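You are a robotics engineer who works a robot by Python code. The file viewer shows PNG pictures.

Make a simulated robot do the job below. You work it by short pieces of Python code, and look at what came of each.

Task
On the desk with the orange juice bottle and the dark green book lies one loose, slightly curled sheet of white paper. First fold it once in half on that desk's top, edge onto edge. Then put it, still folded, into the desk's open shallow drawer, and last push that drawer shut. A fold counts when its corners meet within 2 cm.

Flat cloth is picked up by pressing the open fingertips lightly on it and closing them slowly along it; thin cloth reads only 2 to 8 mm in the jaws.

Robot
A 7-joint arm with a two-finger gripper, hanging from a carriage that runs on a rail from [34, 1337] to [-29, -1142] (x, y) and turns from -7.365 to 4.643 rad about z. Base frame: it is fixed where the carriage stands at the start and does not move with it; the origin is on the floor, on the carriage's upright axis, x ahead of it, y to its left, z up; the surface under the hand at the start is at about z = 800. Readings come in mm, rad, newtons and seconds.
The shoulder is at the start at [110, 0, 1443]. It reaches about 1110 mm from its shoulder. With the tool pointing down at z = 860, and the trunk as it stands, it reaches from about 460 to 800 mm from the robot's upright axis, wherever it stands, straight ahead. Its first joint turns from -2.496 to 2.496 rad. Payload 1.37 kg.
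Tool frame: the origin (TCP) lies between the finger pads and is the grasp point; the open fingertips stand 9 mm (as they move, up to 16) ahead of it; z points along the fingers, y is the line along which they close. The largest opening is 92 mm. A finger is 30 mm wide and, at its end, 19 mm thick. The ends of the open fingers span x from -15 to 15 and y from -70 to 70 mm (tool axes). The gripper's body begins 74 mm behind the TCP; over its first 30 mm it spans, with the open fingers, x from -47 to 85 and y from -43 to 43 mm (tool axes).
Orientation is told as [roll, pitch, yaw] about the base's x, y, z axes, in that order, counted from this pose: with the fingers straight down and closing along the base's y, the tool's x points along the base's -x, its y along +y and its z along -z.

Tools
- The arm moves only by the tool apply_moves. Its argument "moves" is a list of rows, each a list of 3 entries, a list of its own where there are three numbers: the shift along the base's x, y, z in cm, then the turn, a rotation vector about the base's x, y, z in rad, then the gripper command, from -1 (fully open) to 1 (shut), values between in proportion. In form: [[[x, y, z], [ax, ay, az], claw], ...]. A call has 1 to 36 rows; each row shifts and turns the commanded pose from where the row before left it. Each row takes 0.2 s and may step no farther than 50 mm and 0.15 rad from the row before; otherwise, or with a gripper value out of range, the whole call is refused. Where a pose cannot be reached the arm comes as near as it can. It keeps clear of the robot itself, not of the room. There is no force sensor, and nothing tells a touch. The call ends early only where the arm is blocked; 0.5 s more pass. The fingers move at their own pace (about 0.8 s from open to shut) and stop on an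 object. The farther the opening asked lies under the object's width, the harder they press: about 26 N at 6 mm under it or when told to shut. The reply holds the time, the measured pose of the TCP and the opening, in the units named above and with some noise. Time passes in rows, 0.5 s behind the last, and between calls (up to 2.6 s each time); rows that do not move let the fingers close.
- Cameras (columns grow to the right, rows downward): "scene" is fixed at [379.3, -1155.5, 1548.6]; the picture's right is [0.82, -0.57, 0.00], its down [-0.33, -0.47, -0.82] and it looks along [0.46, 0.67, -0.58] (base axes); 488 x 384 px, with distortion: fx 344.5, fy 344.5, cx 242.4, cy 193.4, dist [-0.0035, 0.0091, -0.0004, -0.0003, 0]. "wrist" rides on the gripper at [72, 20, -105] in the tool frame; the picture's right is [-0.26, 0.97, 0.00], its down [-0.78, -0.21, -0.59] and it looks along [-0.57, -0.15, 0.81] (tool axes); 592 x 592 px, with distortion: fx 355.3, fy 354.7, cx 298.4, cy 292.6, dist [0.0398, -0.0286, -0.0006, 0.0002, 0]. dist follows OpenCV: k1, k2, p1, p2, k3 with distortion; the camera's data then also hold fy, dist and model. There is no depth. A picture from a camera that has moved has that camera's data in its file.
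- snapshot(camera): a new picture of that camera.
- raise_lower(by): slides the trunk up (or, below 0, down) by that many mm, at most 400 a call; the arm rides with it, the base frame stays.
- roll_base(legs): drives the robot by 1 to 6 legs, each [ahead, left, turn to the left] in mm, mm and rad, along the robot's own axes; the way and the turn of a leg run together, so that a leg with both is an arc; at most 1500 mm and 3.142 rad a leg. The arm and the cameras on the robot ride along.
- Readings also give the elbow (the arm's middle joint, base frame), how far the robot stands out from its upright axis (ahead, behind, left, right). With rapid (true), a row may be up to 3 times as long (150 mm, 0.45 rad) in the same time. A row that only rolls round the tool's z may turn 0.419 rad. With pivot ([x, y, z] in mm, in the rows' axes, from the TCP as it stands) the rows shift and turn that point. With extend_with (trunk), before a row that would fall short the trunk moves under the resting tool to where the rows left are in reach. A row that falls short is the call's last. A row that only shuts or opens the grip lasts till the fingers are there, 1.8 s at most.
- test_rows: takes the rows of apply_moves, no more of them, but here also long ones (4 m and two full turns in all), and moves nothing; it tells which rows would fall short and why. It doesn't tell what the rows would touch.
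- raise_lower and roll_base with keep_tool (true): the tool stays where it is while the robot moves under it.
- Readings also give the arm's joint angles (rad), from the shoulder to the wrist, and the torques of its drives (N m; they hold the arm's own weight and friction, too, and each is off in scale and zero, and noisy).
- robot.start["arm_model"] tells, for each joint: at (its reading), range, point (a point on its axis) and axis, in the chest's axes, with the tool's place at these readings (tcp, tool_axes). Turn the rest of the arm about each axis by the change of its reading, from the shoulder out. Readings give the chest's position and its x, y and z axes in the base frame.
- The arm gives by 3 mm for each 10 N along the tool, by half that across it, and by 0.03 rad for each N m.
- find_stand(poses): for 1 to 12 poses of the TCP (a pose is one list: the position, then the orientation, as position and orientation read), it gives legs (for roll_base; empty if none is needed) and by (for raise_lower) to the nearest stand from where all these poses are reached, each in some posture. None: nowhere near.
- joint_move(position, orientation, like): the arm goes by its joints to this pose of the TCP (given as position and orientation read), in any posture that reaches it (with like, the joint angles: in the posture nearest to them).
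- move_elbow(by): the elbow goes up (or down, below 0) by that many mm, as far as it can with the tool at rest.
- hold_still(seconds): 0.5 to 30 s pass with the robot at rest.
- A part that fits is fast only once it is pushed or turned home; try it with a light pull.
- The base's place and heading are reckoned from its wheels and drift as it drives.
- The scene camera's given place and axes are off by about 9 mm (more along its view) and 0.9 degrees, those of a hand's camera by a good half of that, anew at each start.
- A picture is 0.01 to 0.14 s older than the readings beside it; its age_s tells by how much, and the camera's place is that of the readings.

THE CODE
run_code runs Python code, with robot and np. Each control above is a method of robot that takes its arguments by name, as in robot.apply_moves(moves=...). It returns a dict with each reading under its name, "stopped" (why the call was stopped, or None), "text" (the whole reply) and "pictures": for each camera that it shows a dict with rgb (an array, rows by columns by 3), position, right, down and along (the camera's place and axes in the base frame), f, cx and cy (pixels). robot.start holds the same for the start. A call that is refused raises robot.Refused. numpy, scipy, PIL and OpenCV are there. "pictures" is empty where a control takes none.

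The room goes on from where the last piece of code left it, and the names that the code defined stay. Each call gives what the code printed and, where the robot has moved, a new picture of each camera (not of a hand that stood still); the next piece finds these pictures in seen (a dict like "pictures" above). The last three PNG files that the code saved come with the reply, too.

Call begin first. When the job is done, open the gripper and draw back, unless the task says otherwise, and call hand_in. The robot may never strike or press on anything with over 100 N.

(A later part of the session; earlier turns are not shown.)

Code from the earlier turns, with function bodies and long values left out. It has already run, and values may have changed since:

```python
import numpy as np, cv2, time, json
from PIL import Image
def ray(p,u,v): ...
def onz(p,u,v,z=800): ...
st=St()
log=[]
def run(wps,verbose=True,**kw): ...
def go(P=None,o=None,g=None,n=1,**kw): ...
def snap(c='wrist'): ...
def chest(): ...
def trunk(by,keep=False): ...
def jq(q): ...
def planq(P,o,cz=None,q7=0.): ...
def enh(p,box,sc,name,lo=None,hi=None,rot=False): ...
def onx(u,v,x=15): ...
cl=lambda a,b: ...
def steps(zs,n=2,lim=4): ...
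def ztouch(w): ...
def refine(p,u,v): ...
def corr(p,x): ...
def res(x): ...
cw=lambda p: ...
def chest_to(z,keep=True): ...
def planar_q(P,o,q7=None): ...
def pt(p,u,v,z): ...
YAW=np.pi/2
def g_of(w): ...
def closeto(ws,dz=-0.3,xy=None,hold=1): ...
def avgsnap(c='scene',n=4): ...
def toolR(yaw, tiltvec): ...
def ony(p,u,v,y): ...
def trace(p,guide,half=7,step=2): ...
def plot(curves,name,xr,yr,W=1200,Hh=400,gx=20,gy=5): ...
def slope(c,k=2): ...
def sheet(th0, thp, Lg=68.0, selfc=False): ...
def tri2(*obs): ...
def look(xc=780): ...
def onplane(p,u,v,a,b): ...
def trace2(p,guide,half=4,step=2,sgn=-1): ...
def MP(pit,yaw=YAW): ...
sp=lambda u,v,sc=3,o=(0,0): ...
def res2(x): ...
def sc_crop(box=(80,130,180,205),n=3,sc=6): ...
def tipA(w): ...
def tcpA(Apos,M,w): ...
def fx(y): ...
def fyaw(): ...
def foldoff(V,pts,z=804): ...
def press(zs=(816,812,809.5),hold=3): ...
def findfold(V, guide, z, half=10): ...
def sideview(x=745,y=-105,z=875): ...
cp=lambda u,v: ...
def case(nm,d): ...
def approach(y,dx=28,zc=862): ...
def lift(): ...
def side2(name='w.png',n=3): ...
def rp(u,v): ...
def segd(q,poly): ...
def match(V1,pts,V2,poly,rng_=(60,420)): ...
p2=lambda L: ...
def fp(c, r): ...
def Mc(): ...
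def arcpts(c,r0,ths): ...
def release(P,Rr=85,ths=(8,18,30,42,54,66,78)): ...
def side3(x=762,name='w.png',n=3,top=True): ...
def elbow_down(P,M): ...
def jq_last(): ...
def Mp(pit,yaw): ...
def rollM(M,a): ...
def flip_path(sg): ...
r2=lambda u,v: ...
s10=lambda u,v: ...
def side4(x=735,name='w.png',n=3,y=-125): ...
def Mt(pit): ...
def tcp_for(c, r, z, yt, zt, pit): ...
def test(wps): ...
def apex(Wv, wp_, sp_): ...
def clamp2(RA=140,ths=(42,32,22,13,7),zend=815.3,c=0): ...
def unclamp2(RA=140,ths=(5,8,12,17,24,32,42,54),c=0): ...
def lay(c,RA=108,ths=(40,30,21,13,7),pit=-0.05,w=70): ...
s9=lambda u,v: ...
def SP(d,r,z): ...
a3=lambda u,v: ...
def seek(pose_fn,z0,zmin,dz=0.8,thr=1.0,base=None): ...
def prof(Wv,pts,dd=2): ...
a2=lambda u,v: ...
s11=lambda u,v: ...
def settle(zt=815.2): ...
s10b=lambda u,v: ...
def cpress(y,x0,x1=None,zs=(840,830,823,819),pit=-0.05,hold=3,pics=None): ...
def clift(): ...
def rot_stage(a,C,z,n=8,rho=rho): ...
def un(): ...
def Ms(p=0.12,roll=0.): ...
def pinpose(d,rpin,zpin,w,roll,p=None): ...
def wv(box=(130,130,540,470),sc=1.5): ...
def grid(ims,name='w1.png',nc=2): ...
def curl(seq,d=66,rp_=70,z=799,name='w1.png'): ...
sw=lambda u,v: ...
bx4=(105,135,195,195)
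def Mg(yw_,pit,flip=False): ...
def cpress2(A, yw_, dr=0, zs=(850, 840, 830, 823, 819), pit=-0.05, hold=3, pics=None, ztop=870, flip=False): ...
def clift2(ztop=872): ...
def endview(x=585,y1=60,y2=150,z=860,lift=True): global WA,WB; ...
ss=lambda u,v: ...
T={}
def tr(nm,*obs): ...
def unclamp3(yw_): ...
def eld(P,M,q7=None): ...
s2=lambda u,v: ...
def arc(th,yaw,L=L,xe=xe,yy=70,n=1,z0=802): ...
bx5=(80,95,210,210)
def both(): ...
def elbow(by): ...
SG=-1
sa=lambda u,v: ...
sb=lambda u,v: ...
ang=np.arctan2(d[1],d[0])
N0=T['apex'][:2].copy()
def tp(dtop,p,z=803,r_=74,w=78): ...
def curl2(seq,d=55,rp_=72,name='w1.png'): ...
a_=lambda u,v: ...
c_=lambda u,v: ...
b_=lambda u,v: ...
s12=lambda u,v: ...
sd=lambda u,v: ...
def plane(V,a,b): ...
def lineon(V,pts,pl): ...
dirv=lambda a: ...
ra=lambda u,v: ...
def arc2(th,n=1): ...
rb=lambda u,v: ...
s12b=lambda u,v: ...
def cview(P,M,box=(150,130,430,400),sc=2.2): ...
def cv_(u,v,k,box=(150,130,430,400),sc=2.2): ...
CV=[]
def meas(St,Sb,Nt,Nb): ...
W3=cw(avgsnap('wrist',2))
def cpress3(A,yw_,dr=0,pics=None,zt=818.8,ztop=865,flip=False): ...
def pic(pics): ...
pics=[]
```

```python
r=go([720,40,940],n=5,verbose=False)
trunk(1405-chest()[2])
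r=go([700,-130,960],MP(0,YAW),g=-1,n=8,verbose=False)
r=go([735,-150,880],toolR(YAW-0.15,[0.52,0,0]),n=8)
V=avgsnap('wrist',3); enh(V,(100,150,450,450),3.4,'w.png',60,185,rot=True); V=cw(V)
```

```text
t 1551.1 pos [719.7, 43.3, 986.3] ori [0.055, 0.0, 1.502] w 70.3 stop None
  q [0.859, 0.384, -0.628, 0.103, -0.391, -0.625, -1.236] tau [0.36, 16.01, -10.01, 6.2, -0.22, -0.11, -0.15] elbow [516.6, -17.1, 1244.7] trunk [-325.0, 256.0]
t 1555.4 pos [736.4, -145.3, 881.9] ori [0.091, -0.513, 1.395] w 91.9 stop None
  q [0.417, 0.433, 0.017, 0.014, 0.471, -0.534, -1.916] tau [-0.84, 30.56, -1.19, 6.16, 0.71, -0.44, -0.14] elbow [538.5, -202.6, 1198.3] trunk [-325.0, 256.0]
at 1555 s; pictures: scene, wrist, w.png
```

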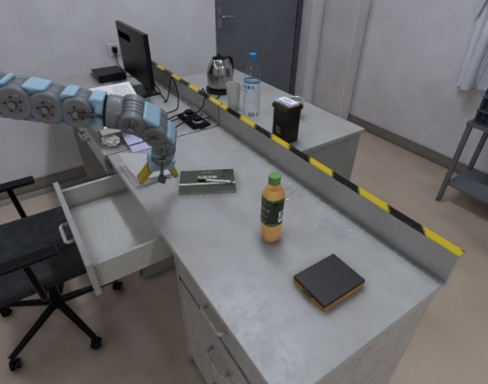

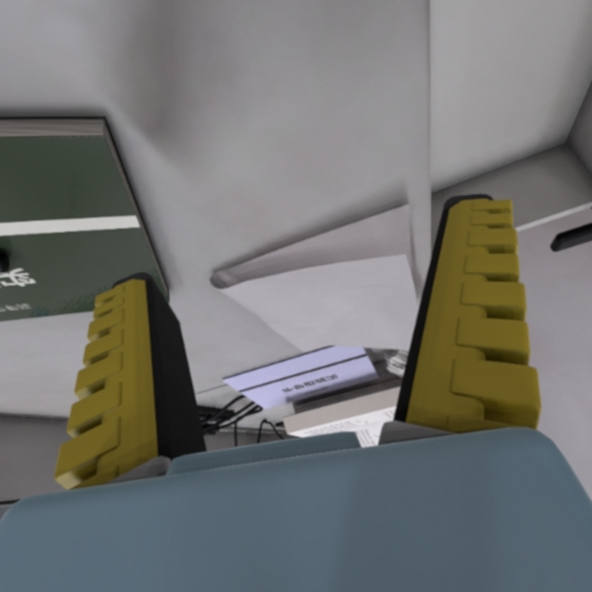

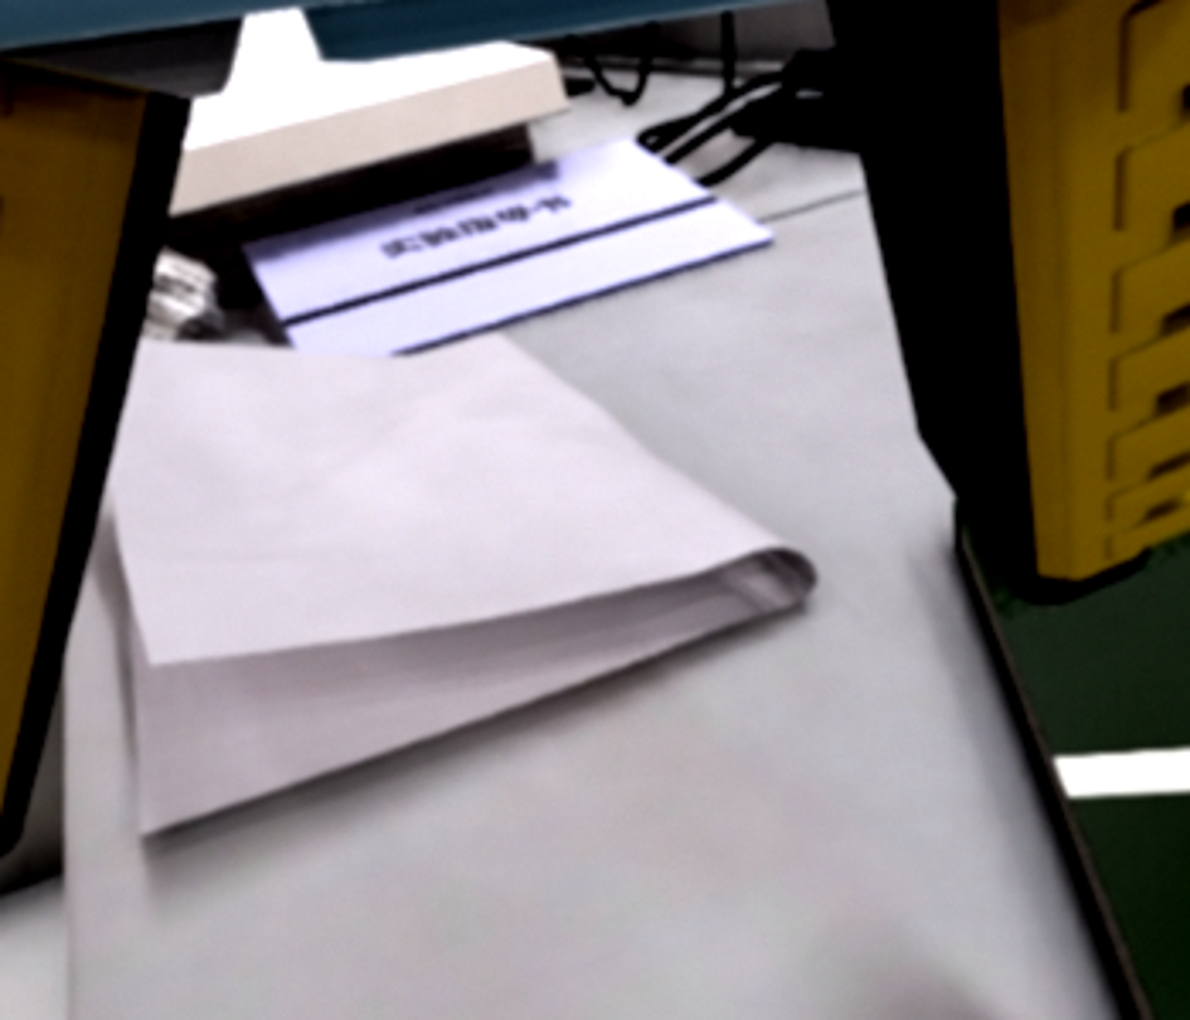

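```python
print(onz(V,*rp(141,835),806).round(0),ony(V,*rp(150,665),-50).round(0),ony(V,*rp(817,578),-58).round(0))
r=go([700,-130,960],MP(0,YAW),n=6,verbose=False)
r=elbow(-80)
hy=-0.07; mid_e=np.array([679.,52.]); P0=mid_e+(25+10)*dirv(hy)
r=go([690,0,950],Mp(-0.2,0.5),n=10,verbose=False)
r=go([*(P0+[8,0]),900],Mp(-0.4,hy),n=8)
def edgeclamp(P0,z=814.5,hold=3):
    r=run([([*(P0+[8,0]),862],None,None,4),([*(P0+[4,0]),845],None,None,3),([*(P0+[1,0]),830],None,None,3),([*P0,820],None,None,3),([*P0,z],None,None,3),(None,None,None,hold)],verbose=False); settle(815)
def edgelift():
    p=st.p.copy()
    return run([(p+[0,0,5],None,None,4),(p+[0,0,12],None,None,4),(p+[1,0,25],None,None,4),(p+[3,0,45],None,None,4),(p+[0,0,90],None,None,4),(None,None,None,2)],verbose=False)
pics=[]
edgeclamp(P0); pic(pics); edgelift(); pic(pics)
Image.fromarray(np.vstack(pics)).save('w.png')
```

```text
[675. -54. 806.] [688. -50. 837.] [821. -58. 806.]
t 1558.0 pos [702.2, -126.6, 961.7] ori [0.0, 0.001, 1.567] w 91.9 stop None
  q [-0.356, 0.26, 0.503, 0.281, 0.747, -0.688, -1.635] tau [-0.11, 20.71, 8.56, 5.64, -0.18, -0.05, -0.23] elbow [479.3, -108.5, 1179.6] trunk [-325.0, 256.0]
t 1562.8 pos [722.4, 52.2, 901.6] ori [0.0, -0.403, -0.069] w 91.9 stop None
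  q [-0.67, 0.12, 0.635, 0.374, 1.0, -0.529, 0.618] tau [0.16, 16.35, 12.14, -0.4, -0.59, -0.14, -0.2] elbow [430.4, -57.7, 1107.1] trunk [-286.0, 295.0]
settled [715.1, 52.3, 814.3] 812.0 16.57
at 1572 s; pictures: scene, wrist, w.png
```

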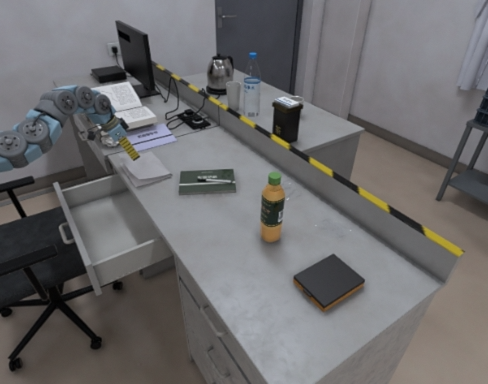

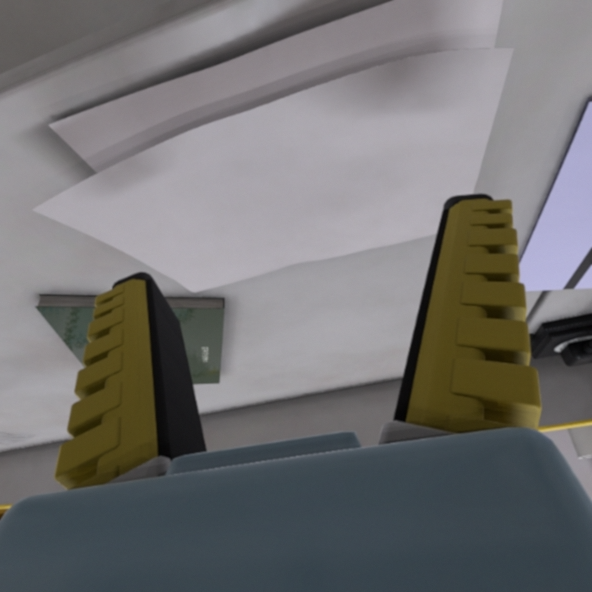

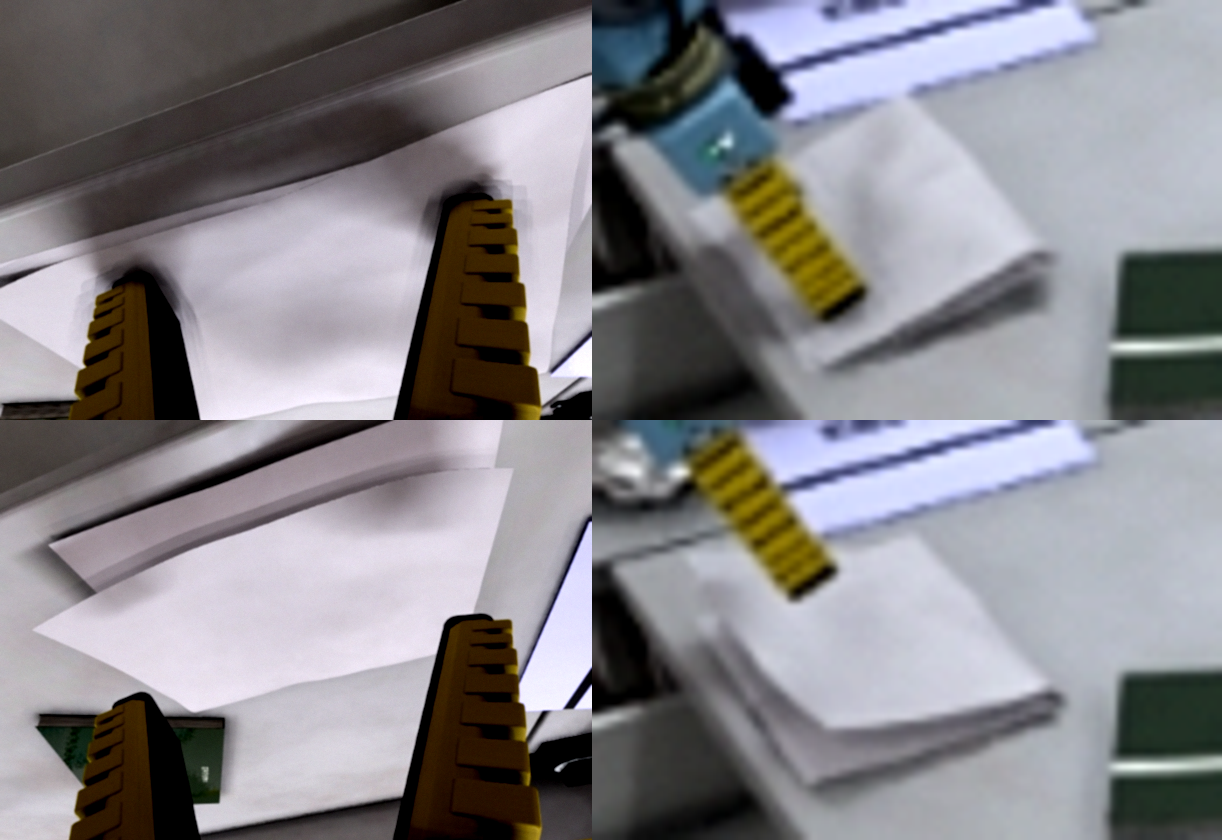

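```python
print(bx4,bx5,YAW,SG,ang,N0,CV)
a=snap('scene'); b=snap('wrist')
Image.fromarray(a['rgb']).resize((976,768),Image.BICUBIC).save('w1.png'); Image.fromarray(b['rgb']).resize((1000,1000),Image.BICUBIC).save('w2.png')
```

```text
(105, 135, 195, 195) (80, 95, 210, 210) 1.5707963267948966 -1 0.01226839017003763 [665.577 141.157] [{'position': array([484.397, -72.202, 879.655]), 'right': array([0.008, 0.987, 0.162]), 'down': array([ 0.303, -0.157,  0.94 ]), 'along': array([ 0.953,  0.041, -0.3  ]), 'f': 355.3, 'cx': 298.4, 'cy': 292.6, 'fy': 354.7, 'dist': array([ 0.04 , -0.029, -0.001,  0.   ,  0.   ]), 'model': 'radial', 'age_s': 0.088, 'rgb': array([[[84, 81, 78],
        [84, 81, 78],
        [85, 80, 79],
        ...,
        [65, 63, 62],
        [64, 62, 61],
        [62, 60, 59]],

       [[83, 80, 78],
        [83, 80, 77],
        [84, 80, 78],
        ...,
        [63, 61, 60],
        [62, 60, 59],
        [61, 59, 58]],

       [[84, 80, 78],
        [83, 80, 78],
        [85, 81, 79],
        ...,
        [62, 60, 59],
        [60, 58, 57],
        [59, 57, 57]],

       ...,

       [[70, 81, 88],
        [71, 81, 89],
        [71, 81, 88],
        ...,
        [55, 67, 76],
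        [56, 68, 77],
        [56, 69, 76]],

       [[70, 81, 88],
        [70, 81, 88],
        [71, 82, 89],
        ...,
        [57, 69, 77],
        [55, 68, 77],
        [56, 68, 76]],

       [[71, 81, 88],
        [70, 81, 88],
        [70, 82, 89],
        ...,
        [56, 68, 76],
        [56, 69, 78],
        [57, 69, 78]]], shape=(592, 592, 3), dtype=uint8), 'pose': (None, None)}, {'position': array([530.025,  32.566, 954.629]), 'right': array([0.434, 0.896, 0.092]), 'down': array([ 0.478, -0.315,  0.82 ]), 'along': array([ 0.764, -0.312, -0.565]), 'f': 355.3, 'cx': 298.4, 'cy': 292.6, 'fy': 354.7, 'dist': array([ 0.04 , -0.029, -0.001,  0.   ,  0.   ]), 'model': 'radial', 'age_s': 0.089, 'rgb': array([[[154, 153, 154],
        [154, 152, 153],
        [155, 153, 154],
        ...,
        [ 83,  80,  78],
        [ 83,  80,  78],
        [ 82,  80,  77]],

       [[154, 152, 153],
        [154, 153, 153],
        [154, 153, 153],
        ...,
        [ 82,  79,  77],
        [ 82,  80,  78],
        [ 83,  80,  78]],

       [[155, 153, 153],
        [154, 152, 152],
        [154, 152, 153],
        ...,
        [ 82,  79,  77],
        [ 83,  79,  78],
        [ 82,  79,  77]],

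       ...,

       [[ 64,  77,  87],
        [ 64,  76,  86],
        [ 63,  76,  86],
        ...,
        [ 52,  64,  72],
        [ 53,  64,  72],
        [ 52,  64,  72]],

       [[ 63,  76,  86],
        [ 64,  77,  87],
        [ 63,  76,  86],
        ...,
        [ 53,  64,  72],
        [ 52,  64,  72],
        [ 53,  65,  72]],

       [[ 64,  77,  87],
        [ 63,  77,  86],
        [ 63,  76,  86],
        ...,
        [ 52,  63,  71],
        [ 53,  65,  72],
        [ 53,  65,  72]]], shape=(592, 592, 3), dtype=uint8), 'pose': (None, None)}, {'position': array([485.303, 105.905, 881.96 ]), 'right': array([0.012, 0.987, 0.159]), 'down': array([ 0.306, -0.155,  0.939]), 'along': array([ 0.952,  0.038, -0.304]), 'f': 355.3, 'cx': 298.4, 'cy': 292.6, 'fy': 354.7, 'dist': array([ 0.04 , -0.029, -0.001,  0.   ,  0.   ]), 'model': 'radial', 'age_s': 0.089, 'rgb': array([[[94, 90, 90],
        [94, 91, 91],
        [94, 92, 90],
        ...,
        [56, 49, 44],
        [56, 49, 44],
        [56, 49, 44]],

       [[94, 91, 90],
        [94, 91, 90],
        [94, 91, 90],
        ...,
        [56, 49, 44],
        [57, 49, 45],
        [56, 48, 44]],

       [[94, 91, 90],
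        [95, 92, 91],
        [94, 90, 90],
        ...,
        [57, 49, 45],
        [57, 49, 45],
        [56, 49, 44]],

       ...,

       [[60, 71, 79],
        [60, 71, 79],
        [59, 71, 79],
        ...,
        [49, 61, 67],
        [48, 60, 66],
        [48, 60, 66]],

       [[59, 71, 78],
        [60, 71, 79],
        [59, 71, 79],
        ...,
        [49, 60, 67],
        [48, 59, 67],
        [48, 60, 67]],

       [[60, 72, 79],
        [59, 71, 79],
        [58, 70, 78],
        ...,
        [49, 60, 67],
        [49, 60, 68],
        [48, 59, 68]]], shape=(592, 592, 3), dtype=uint8), 'pose': (None, None)}, {'position': array([529.627, 222.362, 955.431]), 'right': array([0.429, 0.899, 0.09 ]), 'down': array([ 0.483, -0.312,  0.818]), 'along': array([ 0.764, -0.307, -0.568]), 'f': 355.3, 'cx': 298.4, 'cy': 292.6, 'fy': 354.7, 'dist': array([ 0.04 , -0.029, -0.001,  0.   ,  0.   ]), 'model': 'radial', 'age_s': 0.09, 'rgb': array([[[154, 153, 154],
        [155, 152, 154],
        [154, 152, 153],
        ...,
        [ 76,  72,  72],
        [ 77,  73,  72],
        [ 76,  73,  72]],

       [[154, 153, 154],
        [154, 152, 154],
        [155, 152, 154],
        ...,
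        [ 77,  73,  73],
        [ 77,  73,  73],
        [ 76,  73,  73]],

       [[154, 153, 154],
        [154, 152, 153],
        [154, 152, 154],
        ...,
        [ 77,  73,  73],
        [ 76,  72,  72],
        [ 76,  73,  73]],

       ...,

       [[ 52,  63,  72],
        [ 51,  63,  71],
        [ 51,  63,  71],
        ...,
        [ 50,  60,  67],
        [ 50,  59,  67],
        [ 50,  60,  68]],

       [[ 52,  64,  72],
        [ 52,  63,  71],
        [ 51,  63,  71],
        ...,
        [ 50,  59,  67],
        [ 51,  60,  68],
        [ 49,  59,  68]],

       [[ 52,  63,  71],
        [ 52,  63,  72],
        [ 51,  62,  71],
        ...,
        [ 50,  60,  67],
        [ 50,  59,  67],
        [ 50,  59,  68]]], shape=(592, 592, 3), dtype=uint8), 'pose': (None, None)}]
at 1572 s; pictures: w1.png, w2.png
```

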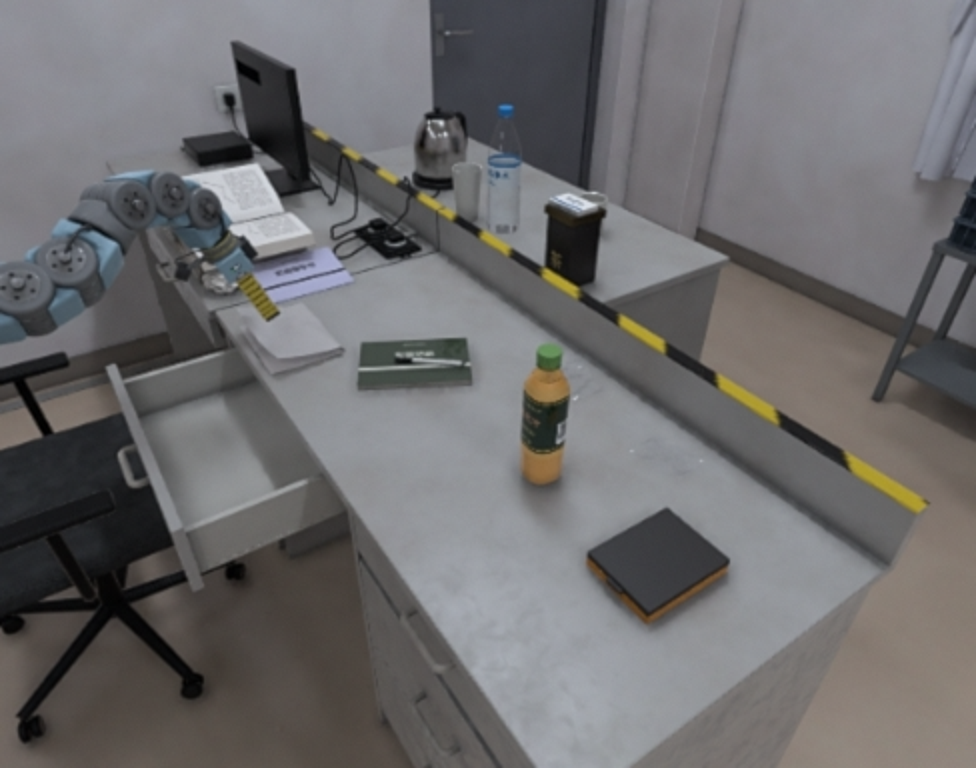

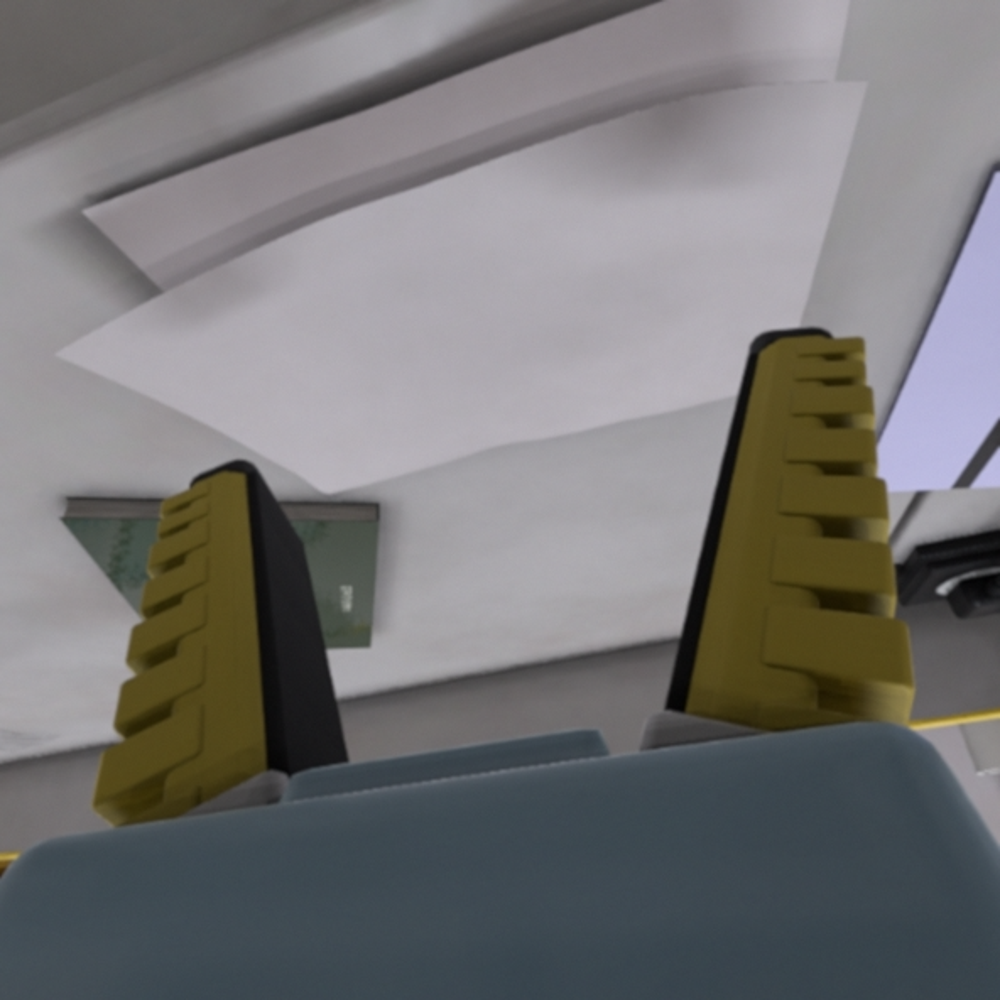

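```python
go([680,52,930],n=4,verbose=False)
chest_to(1410)
go([620,50,900],Mp(-0.5,0),n=6)
CV=[];ims=[]
for P,M in [([610,-70,850],Mp(-0.65,0.2)),([630,-10,890],Mp(-0.35,-0.2)),([610,110,850],Mp(-0.65,0.2)),([630,180,890],Mp(-0.35,-0.2))]:
    a,b=cview(P,M); CV.append(a); ims.append(b)
grid(ims,'w1.png')
go([585,50,850],Mp(-0.75,0.0),n=8)
WA=cw(avgsnap('wrist',3)); enh(WA,(60,120,540,440),2.6,'w2.png',60,185,rot=True)
```

```text
t 1574.2 pos [680.9, 54.6, 931.1] ori [0.0, -0.405, -0.07] w 91.9 stop None
  q [-0.412, 0.11, 0.504, 0.475, 0.845, -0.585, 0.695] tau [0.61, 19.61, 6.82, 3.22, -0.6, 0.61, -0.23] elbow [404.5, -70.8, 1113.4] trunk [-327.0, 254.0]
t 1575.8 pos [621.5, 52.5, 902.1] ori [-0.001, -0.502, -0.001] w 91.9 stop None
  q [-0.278, 0.033, 0.522, 0.553, 0.813, -0.539, 0.789] tau [-0.17, 15.66, 3.3, 3.76, -0.73, 0.49, -0.11] elbow [338.5, -103.7, 1087.1] trunk [-327.0, 254.0]
t 1584.6 pos [587.0, 54.1, 854.4] ori [0.004, -0.753, 0.001] w 91.9 stop None
  q [-0.326, -0.075, 0.445, 0.565, 0.325, -0.429, 0.874] tau [-0.46, 11.4, 3.19, 6.55, -1.02, 0.52, -0.21] elbow [248.2, -105.8, 1021.1] trunk [-327.0, 254.0]
at 1585 s; pictures: scene, wrist, w1.png, w2.png
```

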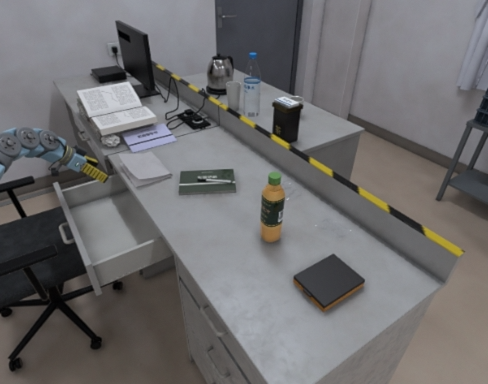

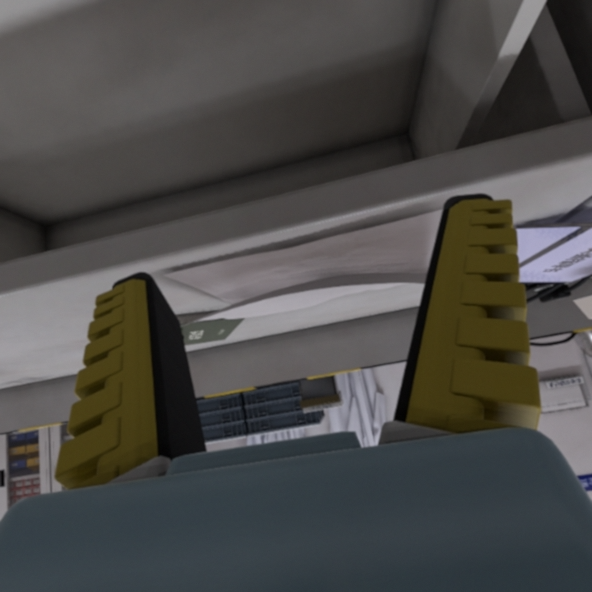

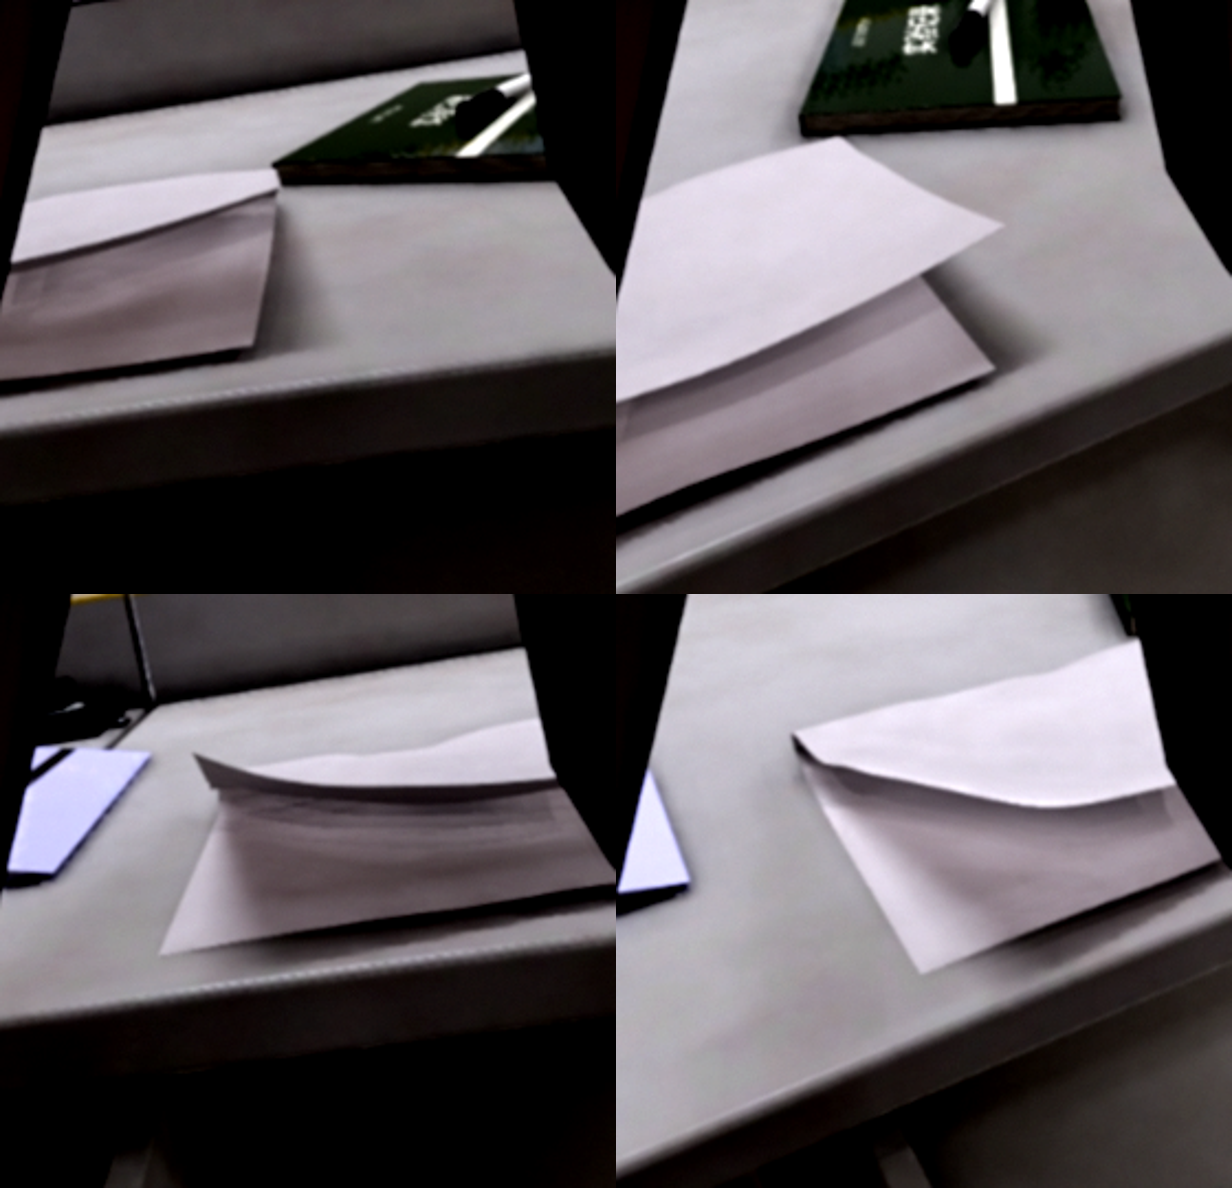

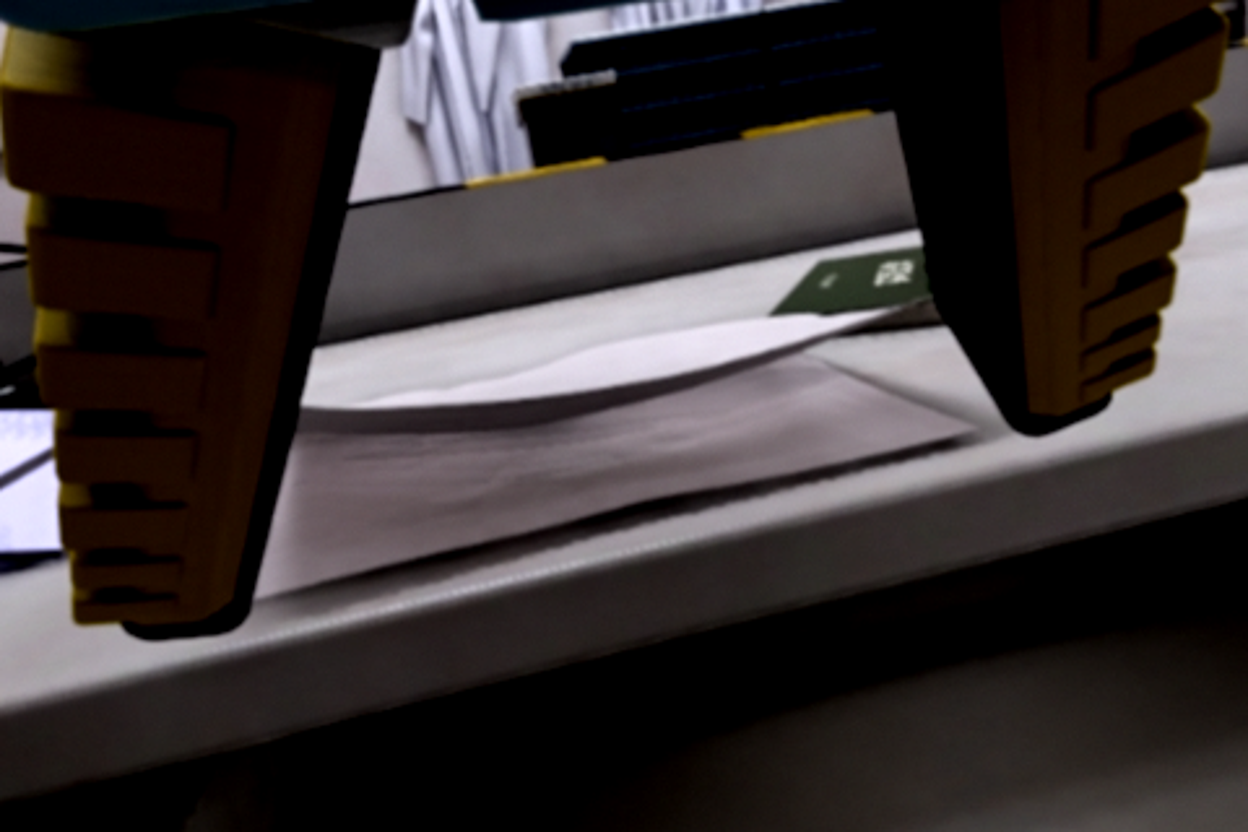

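```python
meas(((279,187),(1005,225)),((252,347),(995,371)),((194,754),(793,737)),((160,954),(922,974)))
tr('fS',(CV[0],*cv_(273,169,0)),(CV[1],*cv_(840,137,1)))
print({k:T[k].round(0) for k in ['St','Sb','Nt','Nb','fS']})
w2=lambda u,v: sp(1247-u,831-v,2.6,(60,120))
def onx_(V,uv,x):
    o,d=ray(V,*uv); return (o+d*(x-o[0])/d[0]).round(0)
print('A edge',[onx_(WA,w2(*p),680) for p in [(305,406),(400,408),(500,403),(600,391),(700,372),(800,345),(900,310)]])
print('B edge',[onx_(WA,w2(*p),678) for p in [(260,597),(400,565),(500,540),(600,513),(700,492),(800,470),(900,447),(973,431)]])
print('fold top',[onx_(WA,w2(*p),822) for p in [(400,390),(460,380),(520,367),(580,345),(650,328),(760,316),(850,312)]])
```

```text
St [690.2 -62.1 840.5] [0.1, 0.1]
Sb [675.3 -48.4 802.5] [0.2, 0.2]
Nt [800.9 155.6 828.9] [2.5, 2.5]
Nb [688.1 159.4 797.3] [0.7, 0.7]
S [ 14.8 -13.6  38.1] 43.1
N [112.8  -3.8  31.6] 117.2
fS [811.  -55.8 818.4] [0.5, 0.5]
{'St': array([690., -62., 841.]), 'Sb': array([675., -48., 802.]), 'Nt': array([801., 156., 829.]), 'Nb': array([688., 159., 797.]), 'fS': array([811., -56., 818.])}
A edge [array([680., 116., 845.]), array([680.,  95., 840.]), array([680.,  73., 836.]), array([680.,  49., 833.]), array([680.,  23., 832.]), array([680.,  -3., 834.]), array([680., -31., 837.])]
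B edge [array([678., 136., 803.]), array([678., 104., 803.]), array([678.,  80., 803.]), array([678.,  55., 804.]), array([678.,  29., 803.]), array([678.,   2., 802.]), array([678., -25., 802.]), array([678., -46., 802.])]
fold top [array([822., 108., 820.]), array([822.,  85., 819.]), array([822.,  61., 819.]), array([822.,  36., 823.]), array([822.,   7., 823.]), array([822., -39., 819.]), array([822., -77., 812.])]
at 1585 s; pictures: none, as the robot has not moved
```

```python
go([600,50,930],Mp(-0.5,0),n=5,verbose=False)
if log[-1]['elbow'][2]>1090: elbow(-60)
go([680,0,945],Mp(-0.3,0),n=6)
V=side4(x=750,name='w1.png',y=-135)
print(log[-1]['text'][:300])
```

```text
t 1587.8 pos [680.6, 4.4, 948.0] ori [0.008, -0.3, 0.004] w 91.9 stop None
  q [-0.307, 0.141, 0.51, 0.454, 0.979, -0.614, 0.485] tau [-1.37, 21.11, 5.83, 2.81, -0.45, 0.45, -0.18] elbow [412.6, -105.8, 1135.5] trunk [-327.0, 254.0]
!! time: 1593.5
position: [745.3, -132.2, 887.7]
orientation: [0.074, -0.486, 1.415]
width: 91.9
joint angles: [0.36, 0.436, 0.033, 0.01, 0.459, -0.524, -1.909]
joint torques: [-1.44, 31.95, -0.78, 5.83, 0.74, -0.58, -0.12]
elbow: [546.4, -185.2, 1206.3]
out of reach, approached as far as the arm can: row 6 (row 6: the arm can't take that pose from this posture; short by 5.0 mm and 0.035 rad)
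joints allow a turn about the tool's z of: [4.887, -1.047]
trunk travel left (down, up): [-327.0, 254.0]
robot x, y, heading: [4.7, -3.5, -0.001]
stands out: [818.0, 140.0, 100.0, 314.0]
chest position: [-0.2, 0.9, 1412.6]
chest axes: [[1.0, -0.0002, 0.0], [0.0002, 1.0, -0.0001], [0.0, 0.0001, 1.0]]
time: 1593.5
position: [745.3, -132.2, 887.7]
orientation: [0.074, -0.486, 1.415]
width: 91.9
joint angles: [0.36, 0.436, 0.033, 0.01, 0.459, -0.524, -1.909]
joint torques: [-1.44, 31.95, -0.78, 5.83, 0.74, -0.58, -0.12]
elbow: [546.4, -185.2, 1206.3]
out of reach, approached as far as the arm can:
at 1593 s; pictures: scene, wrist, w1.png
```

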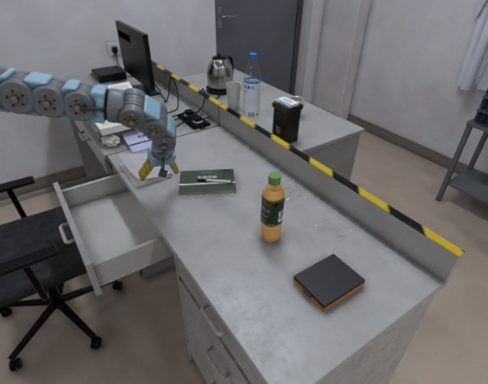

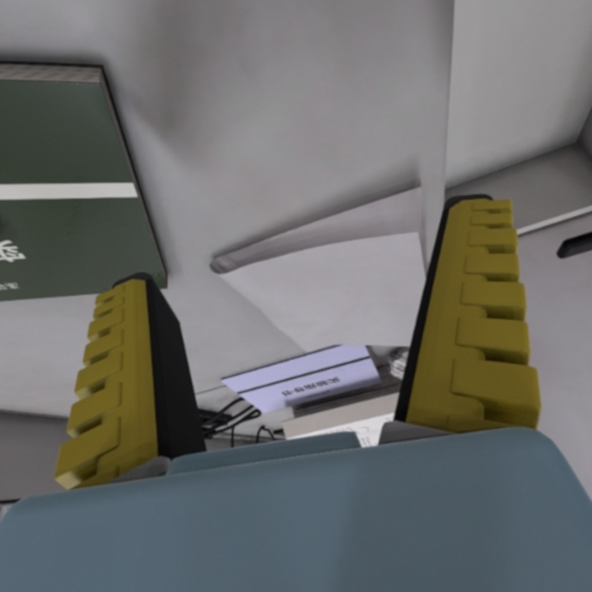

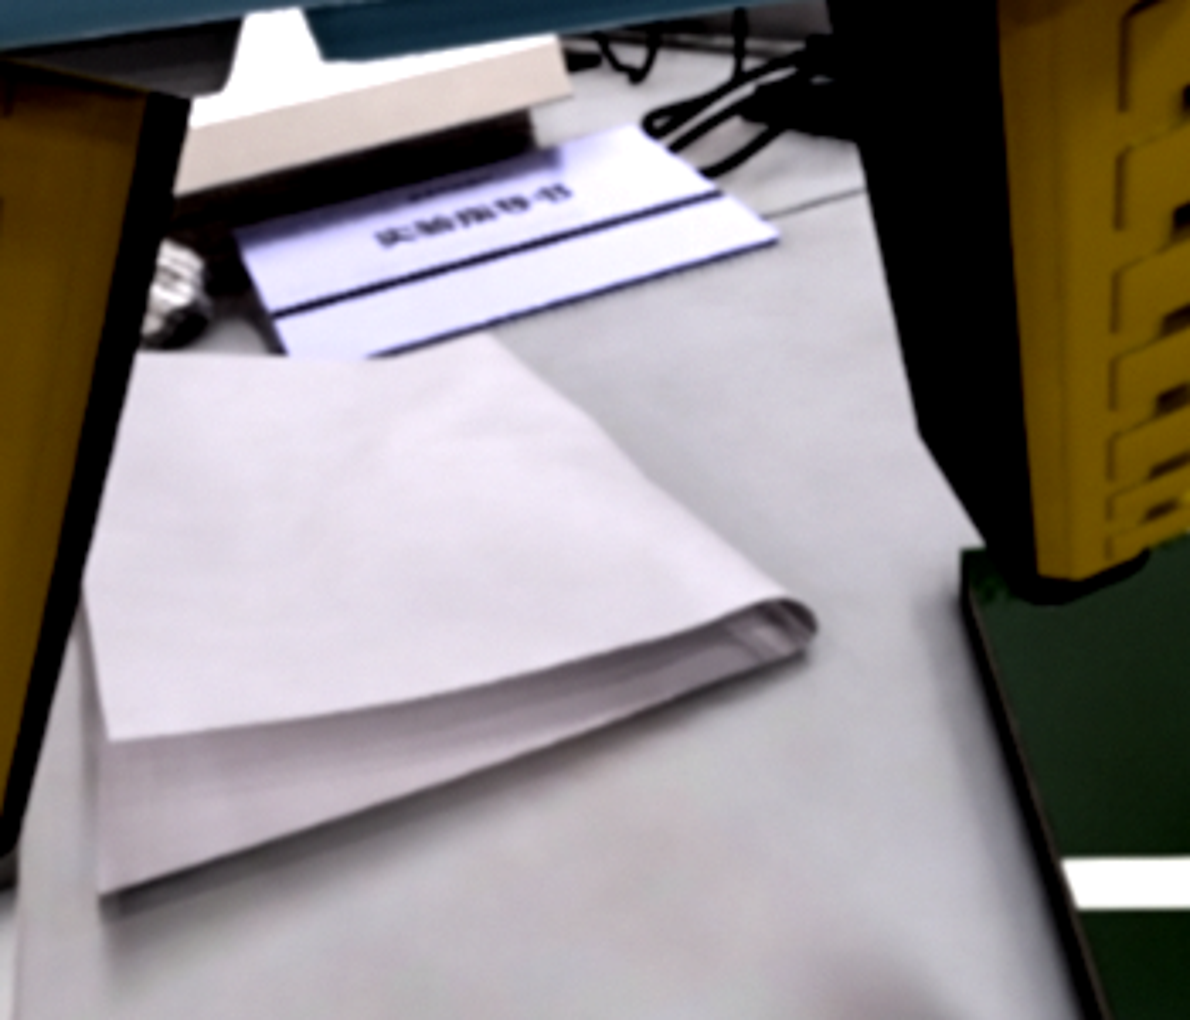

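```python
def ok(r): return not (r['stopped'] or 'short' in r['text'])
go([690,-125,945],MP(0,YAW),n=6,verbose=False)
go([690,20,945],Mp(-0.3,-0.06),n=12)
if log[-1]['elbow'][2]>1090: elbow(-70)
chest_to(1385)
r=go([752,55,880],Mp(-0.4,-0.06),n=5)
print(test([([750,55,813],None,None,1),([687,55,813],Mp(-0.4,-0.025),None,1)]))
```

```text
t 1598.2 pos [691.9, 22.4, 942.9] ori [0.002, -0.305, -0.067] w 91.9 stop None
  q [-0.382, 0.143, 0.497, 0.44, 0.897, -0.614, 0.562] tau [0.39, 20.53, 6.05, 4.43, -0.46, 0.27, -0.19] elbow [423.4, -79.0, 1130.2] trunk [-327.0, 254.0]
t 1599.4 pos [691.4, 23.0, 943.4] ori [0.007, -0.306, -0.064] w 91.9 stop None
  q [-0.192, 0.155, 0.265, 0.48, 0.515, -0.681, 0.403] tau [-0.3, 22.3, 2.87, 6.05, -0.51, 0.54, -0.24] elbow [422.6, -51.5, 1091.5] trunk [-327.0, 254.0]
drift [ 1.2  3.4 -2. ]
t 1600.5 pos [691.2, 23.4, 943.0] ori [0.005, -0.306, -0.065] w 91.9 stop None
  q [-0.225, 0.166, 0.349, 0.482, 0.691, -0.686, 0.489] tau [-0.41, 21.54, 2.75, 5.36, -0.44, 0.35, -0.17] elbow [427.6, -66.3, 1092.6] trunk [-301.0, 280.0]
t 1602.0 pos [751.1, 55.8, 879.5] ori [-0.001, -0.391, -0.059] w 91.9 stop None
  q [-0.553, 0.166, 0.44, 0.354, 0.646, -0.539, 0.445] tau [-0.24, 20.06, 9.47, 5.37, -0.44, 0.36, -0.09] elbow [444.9, -23.9, 1079.2] trunk [-301.0, 280.0]
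every row is in reach
True
at 1602 s; pictures: scene, wrist
```

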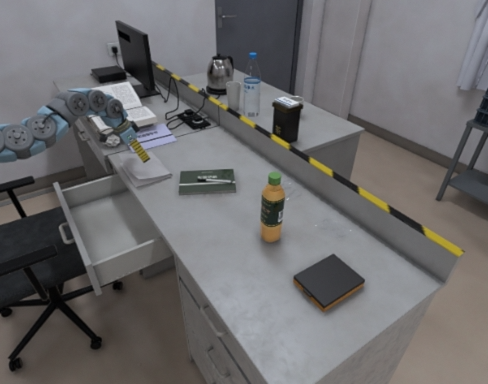

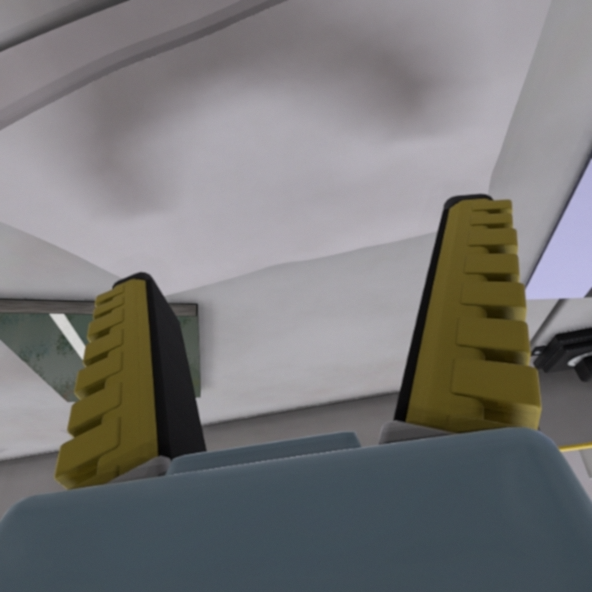

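```python
pics=[]
r=run([([752,55,845],None,None,3),([751,55,830],None,None,3),([750,55,820],None,None,3),([750,55,814.5],None,None,3),(None,None,None,2)]); assert ok(r)
settle(814.6); pic(pics)
z0=st.p[2]
r=run([([718,55,z0],Mp(-0.4,-0.042),None,6)]); assert ok(r)
r=run([([688,55,z0],Mp(-0.4,-0.025),None,6)]); assert ok(r)
pic(pics); grid(pics,'w1.png',1)
```

```text
t 1604.9 pos [751.8, 55.0, 815.0] ori [0.0, -0.393, -0.057] w 91.9 stop None
  q [-0.606, 0.155, 0.408, 0.305, 0.578, -0.475, 0.401] tau [-0.48, 19.28, 9.36, 4.79, -0.39, 0.39, -0.23] elbow [437.7, -10.5, 1046.3] trunk [-301.0, 280.0]
settled [751.8, 55.0, 815.0] 814.5 19.28
t 1606.6 pos [717.5, 55.3, 815.7] ori [-0.001, -0.397, -0.041] w 91.9 stop None
  q [-0.548, 0.117, 0.41, 0.361, 0.606, -0.496, 0.478] tau [0.21, 18.74, 8.43, 6.32, -0.34, 0.39, -0.24] elbow [412.1, -31.5, 1037.3] trunk [-301.0, 280.0]
t 1608.0 pos [690.0, 54.4, 815.3] ori [-0.007, -0.396, -0.024] w 91.9 stop None
  q [-0.513, 0.087, 0.433, 0.403, 0.658, -0.508, 0.545] tau [0.4, 17.49, 7.51, 3.52, -0.46, 0.38, -0.13] elbow [391.2, -50.5, 1033.6] trunk [-301.0, 280.0]
at 1608 s; pictures: scene, wrist, w1.png
```

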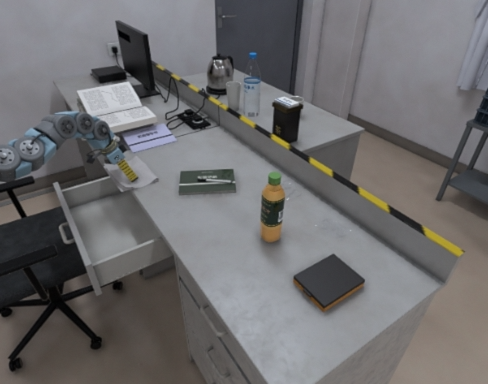

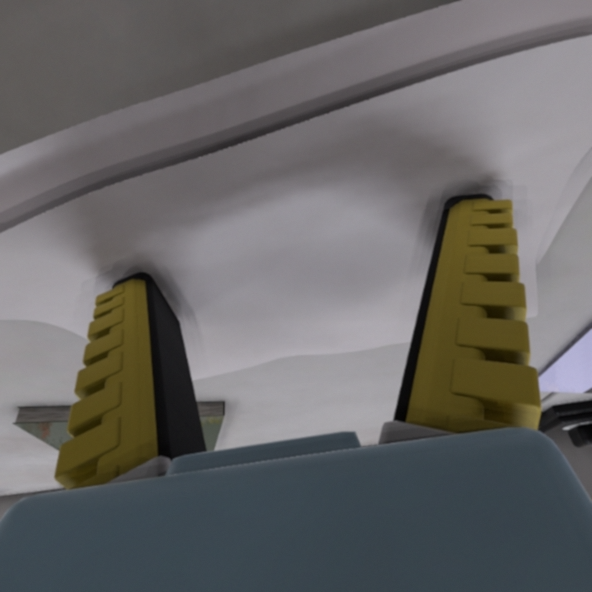

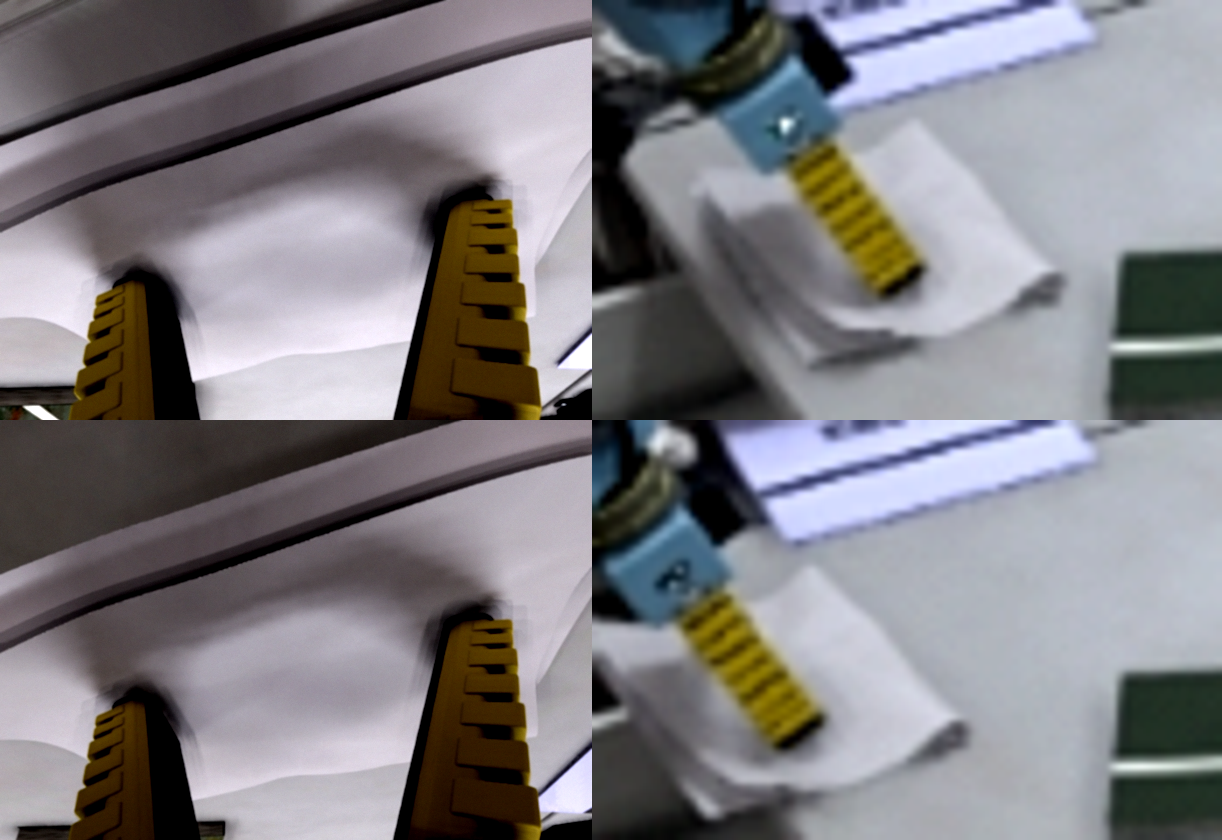

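```python
r=edgelift(); assert ok(r)
go([660,55,930],n=4,verbose=False)
chest_to(1430)
go([580,50,910],Mp(-0.5,0),n=6)
def cviews(dx=0,dz=0,name='w1.png'):
    global CV
    CV=[];ims=[]
    for P,M in [([610+dx,-70,850+dz],Mp(-0.65,0.2)),([630+dx,-10,890+dz],Mp(-0.35,-0.2)),([610+dx,110,850+dz],Mp(-0.65,0.2)),([630+dx,120,890+dz],Mp(-0.35,0.45))]:
        a,b=cview(P,M); CV.append(a); ims.append(b)
    grid(ims,name)
cviews(-55,5)
print(log[-1]['text'][:400])
```

```text
t 1615.0 pos [660.0, 54.3, 928.0] ori [-0.005, -0.395, -0.02] w 91.9 stop None
  q [-0.405, 0.084, 0.517, 0.483, 0.871, -0.567, 0.695] tau [0.04, 18.79, 6.19, 2.39, -0.64, 0.52, -0.1] elbow [387.9, -81.1, 1121.9] trunk [-348.0, 233.0]
t 1616.5 pos [578.9, 49.2, 911.2] ori [0.002, -0.495, -0.001] w 91.9 stop None
  q [-0.187, 0.002, 0.497, 0.592, 0.768, -0.548, 0.806] tau [0.22, 13.31, 2.26, 4.12, -0.73, 0.38, -0.19] elbow [305.5, -114.7, 1095.3] trunk [-348.0, 233.0]
time: 1623.2
position: [575.1, 120.7, 895.1]
orientation: [-0.002, -0.348, 0.449]
width: 91.9
joint angles: [-0.358, 0.035, 0.497, 0.538, 0.986, -0.548, 0.394]
joint torques: [-0.71, 12.14, 3.07, 4.29, -0.41, 0.6, -0.19]
elbow: [348.3, -87.4, 1101.2]
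joints allow a turn about the tool's z of: [3.84, -3.491]
trunk travel left (down, up): [-348.0, 233.0]
robot x, y, heading: [4.7, -3.5, -0.001]
stan
at 1623 s; pictures: scene, wrist, w1.png
```

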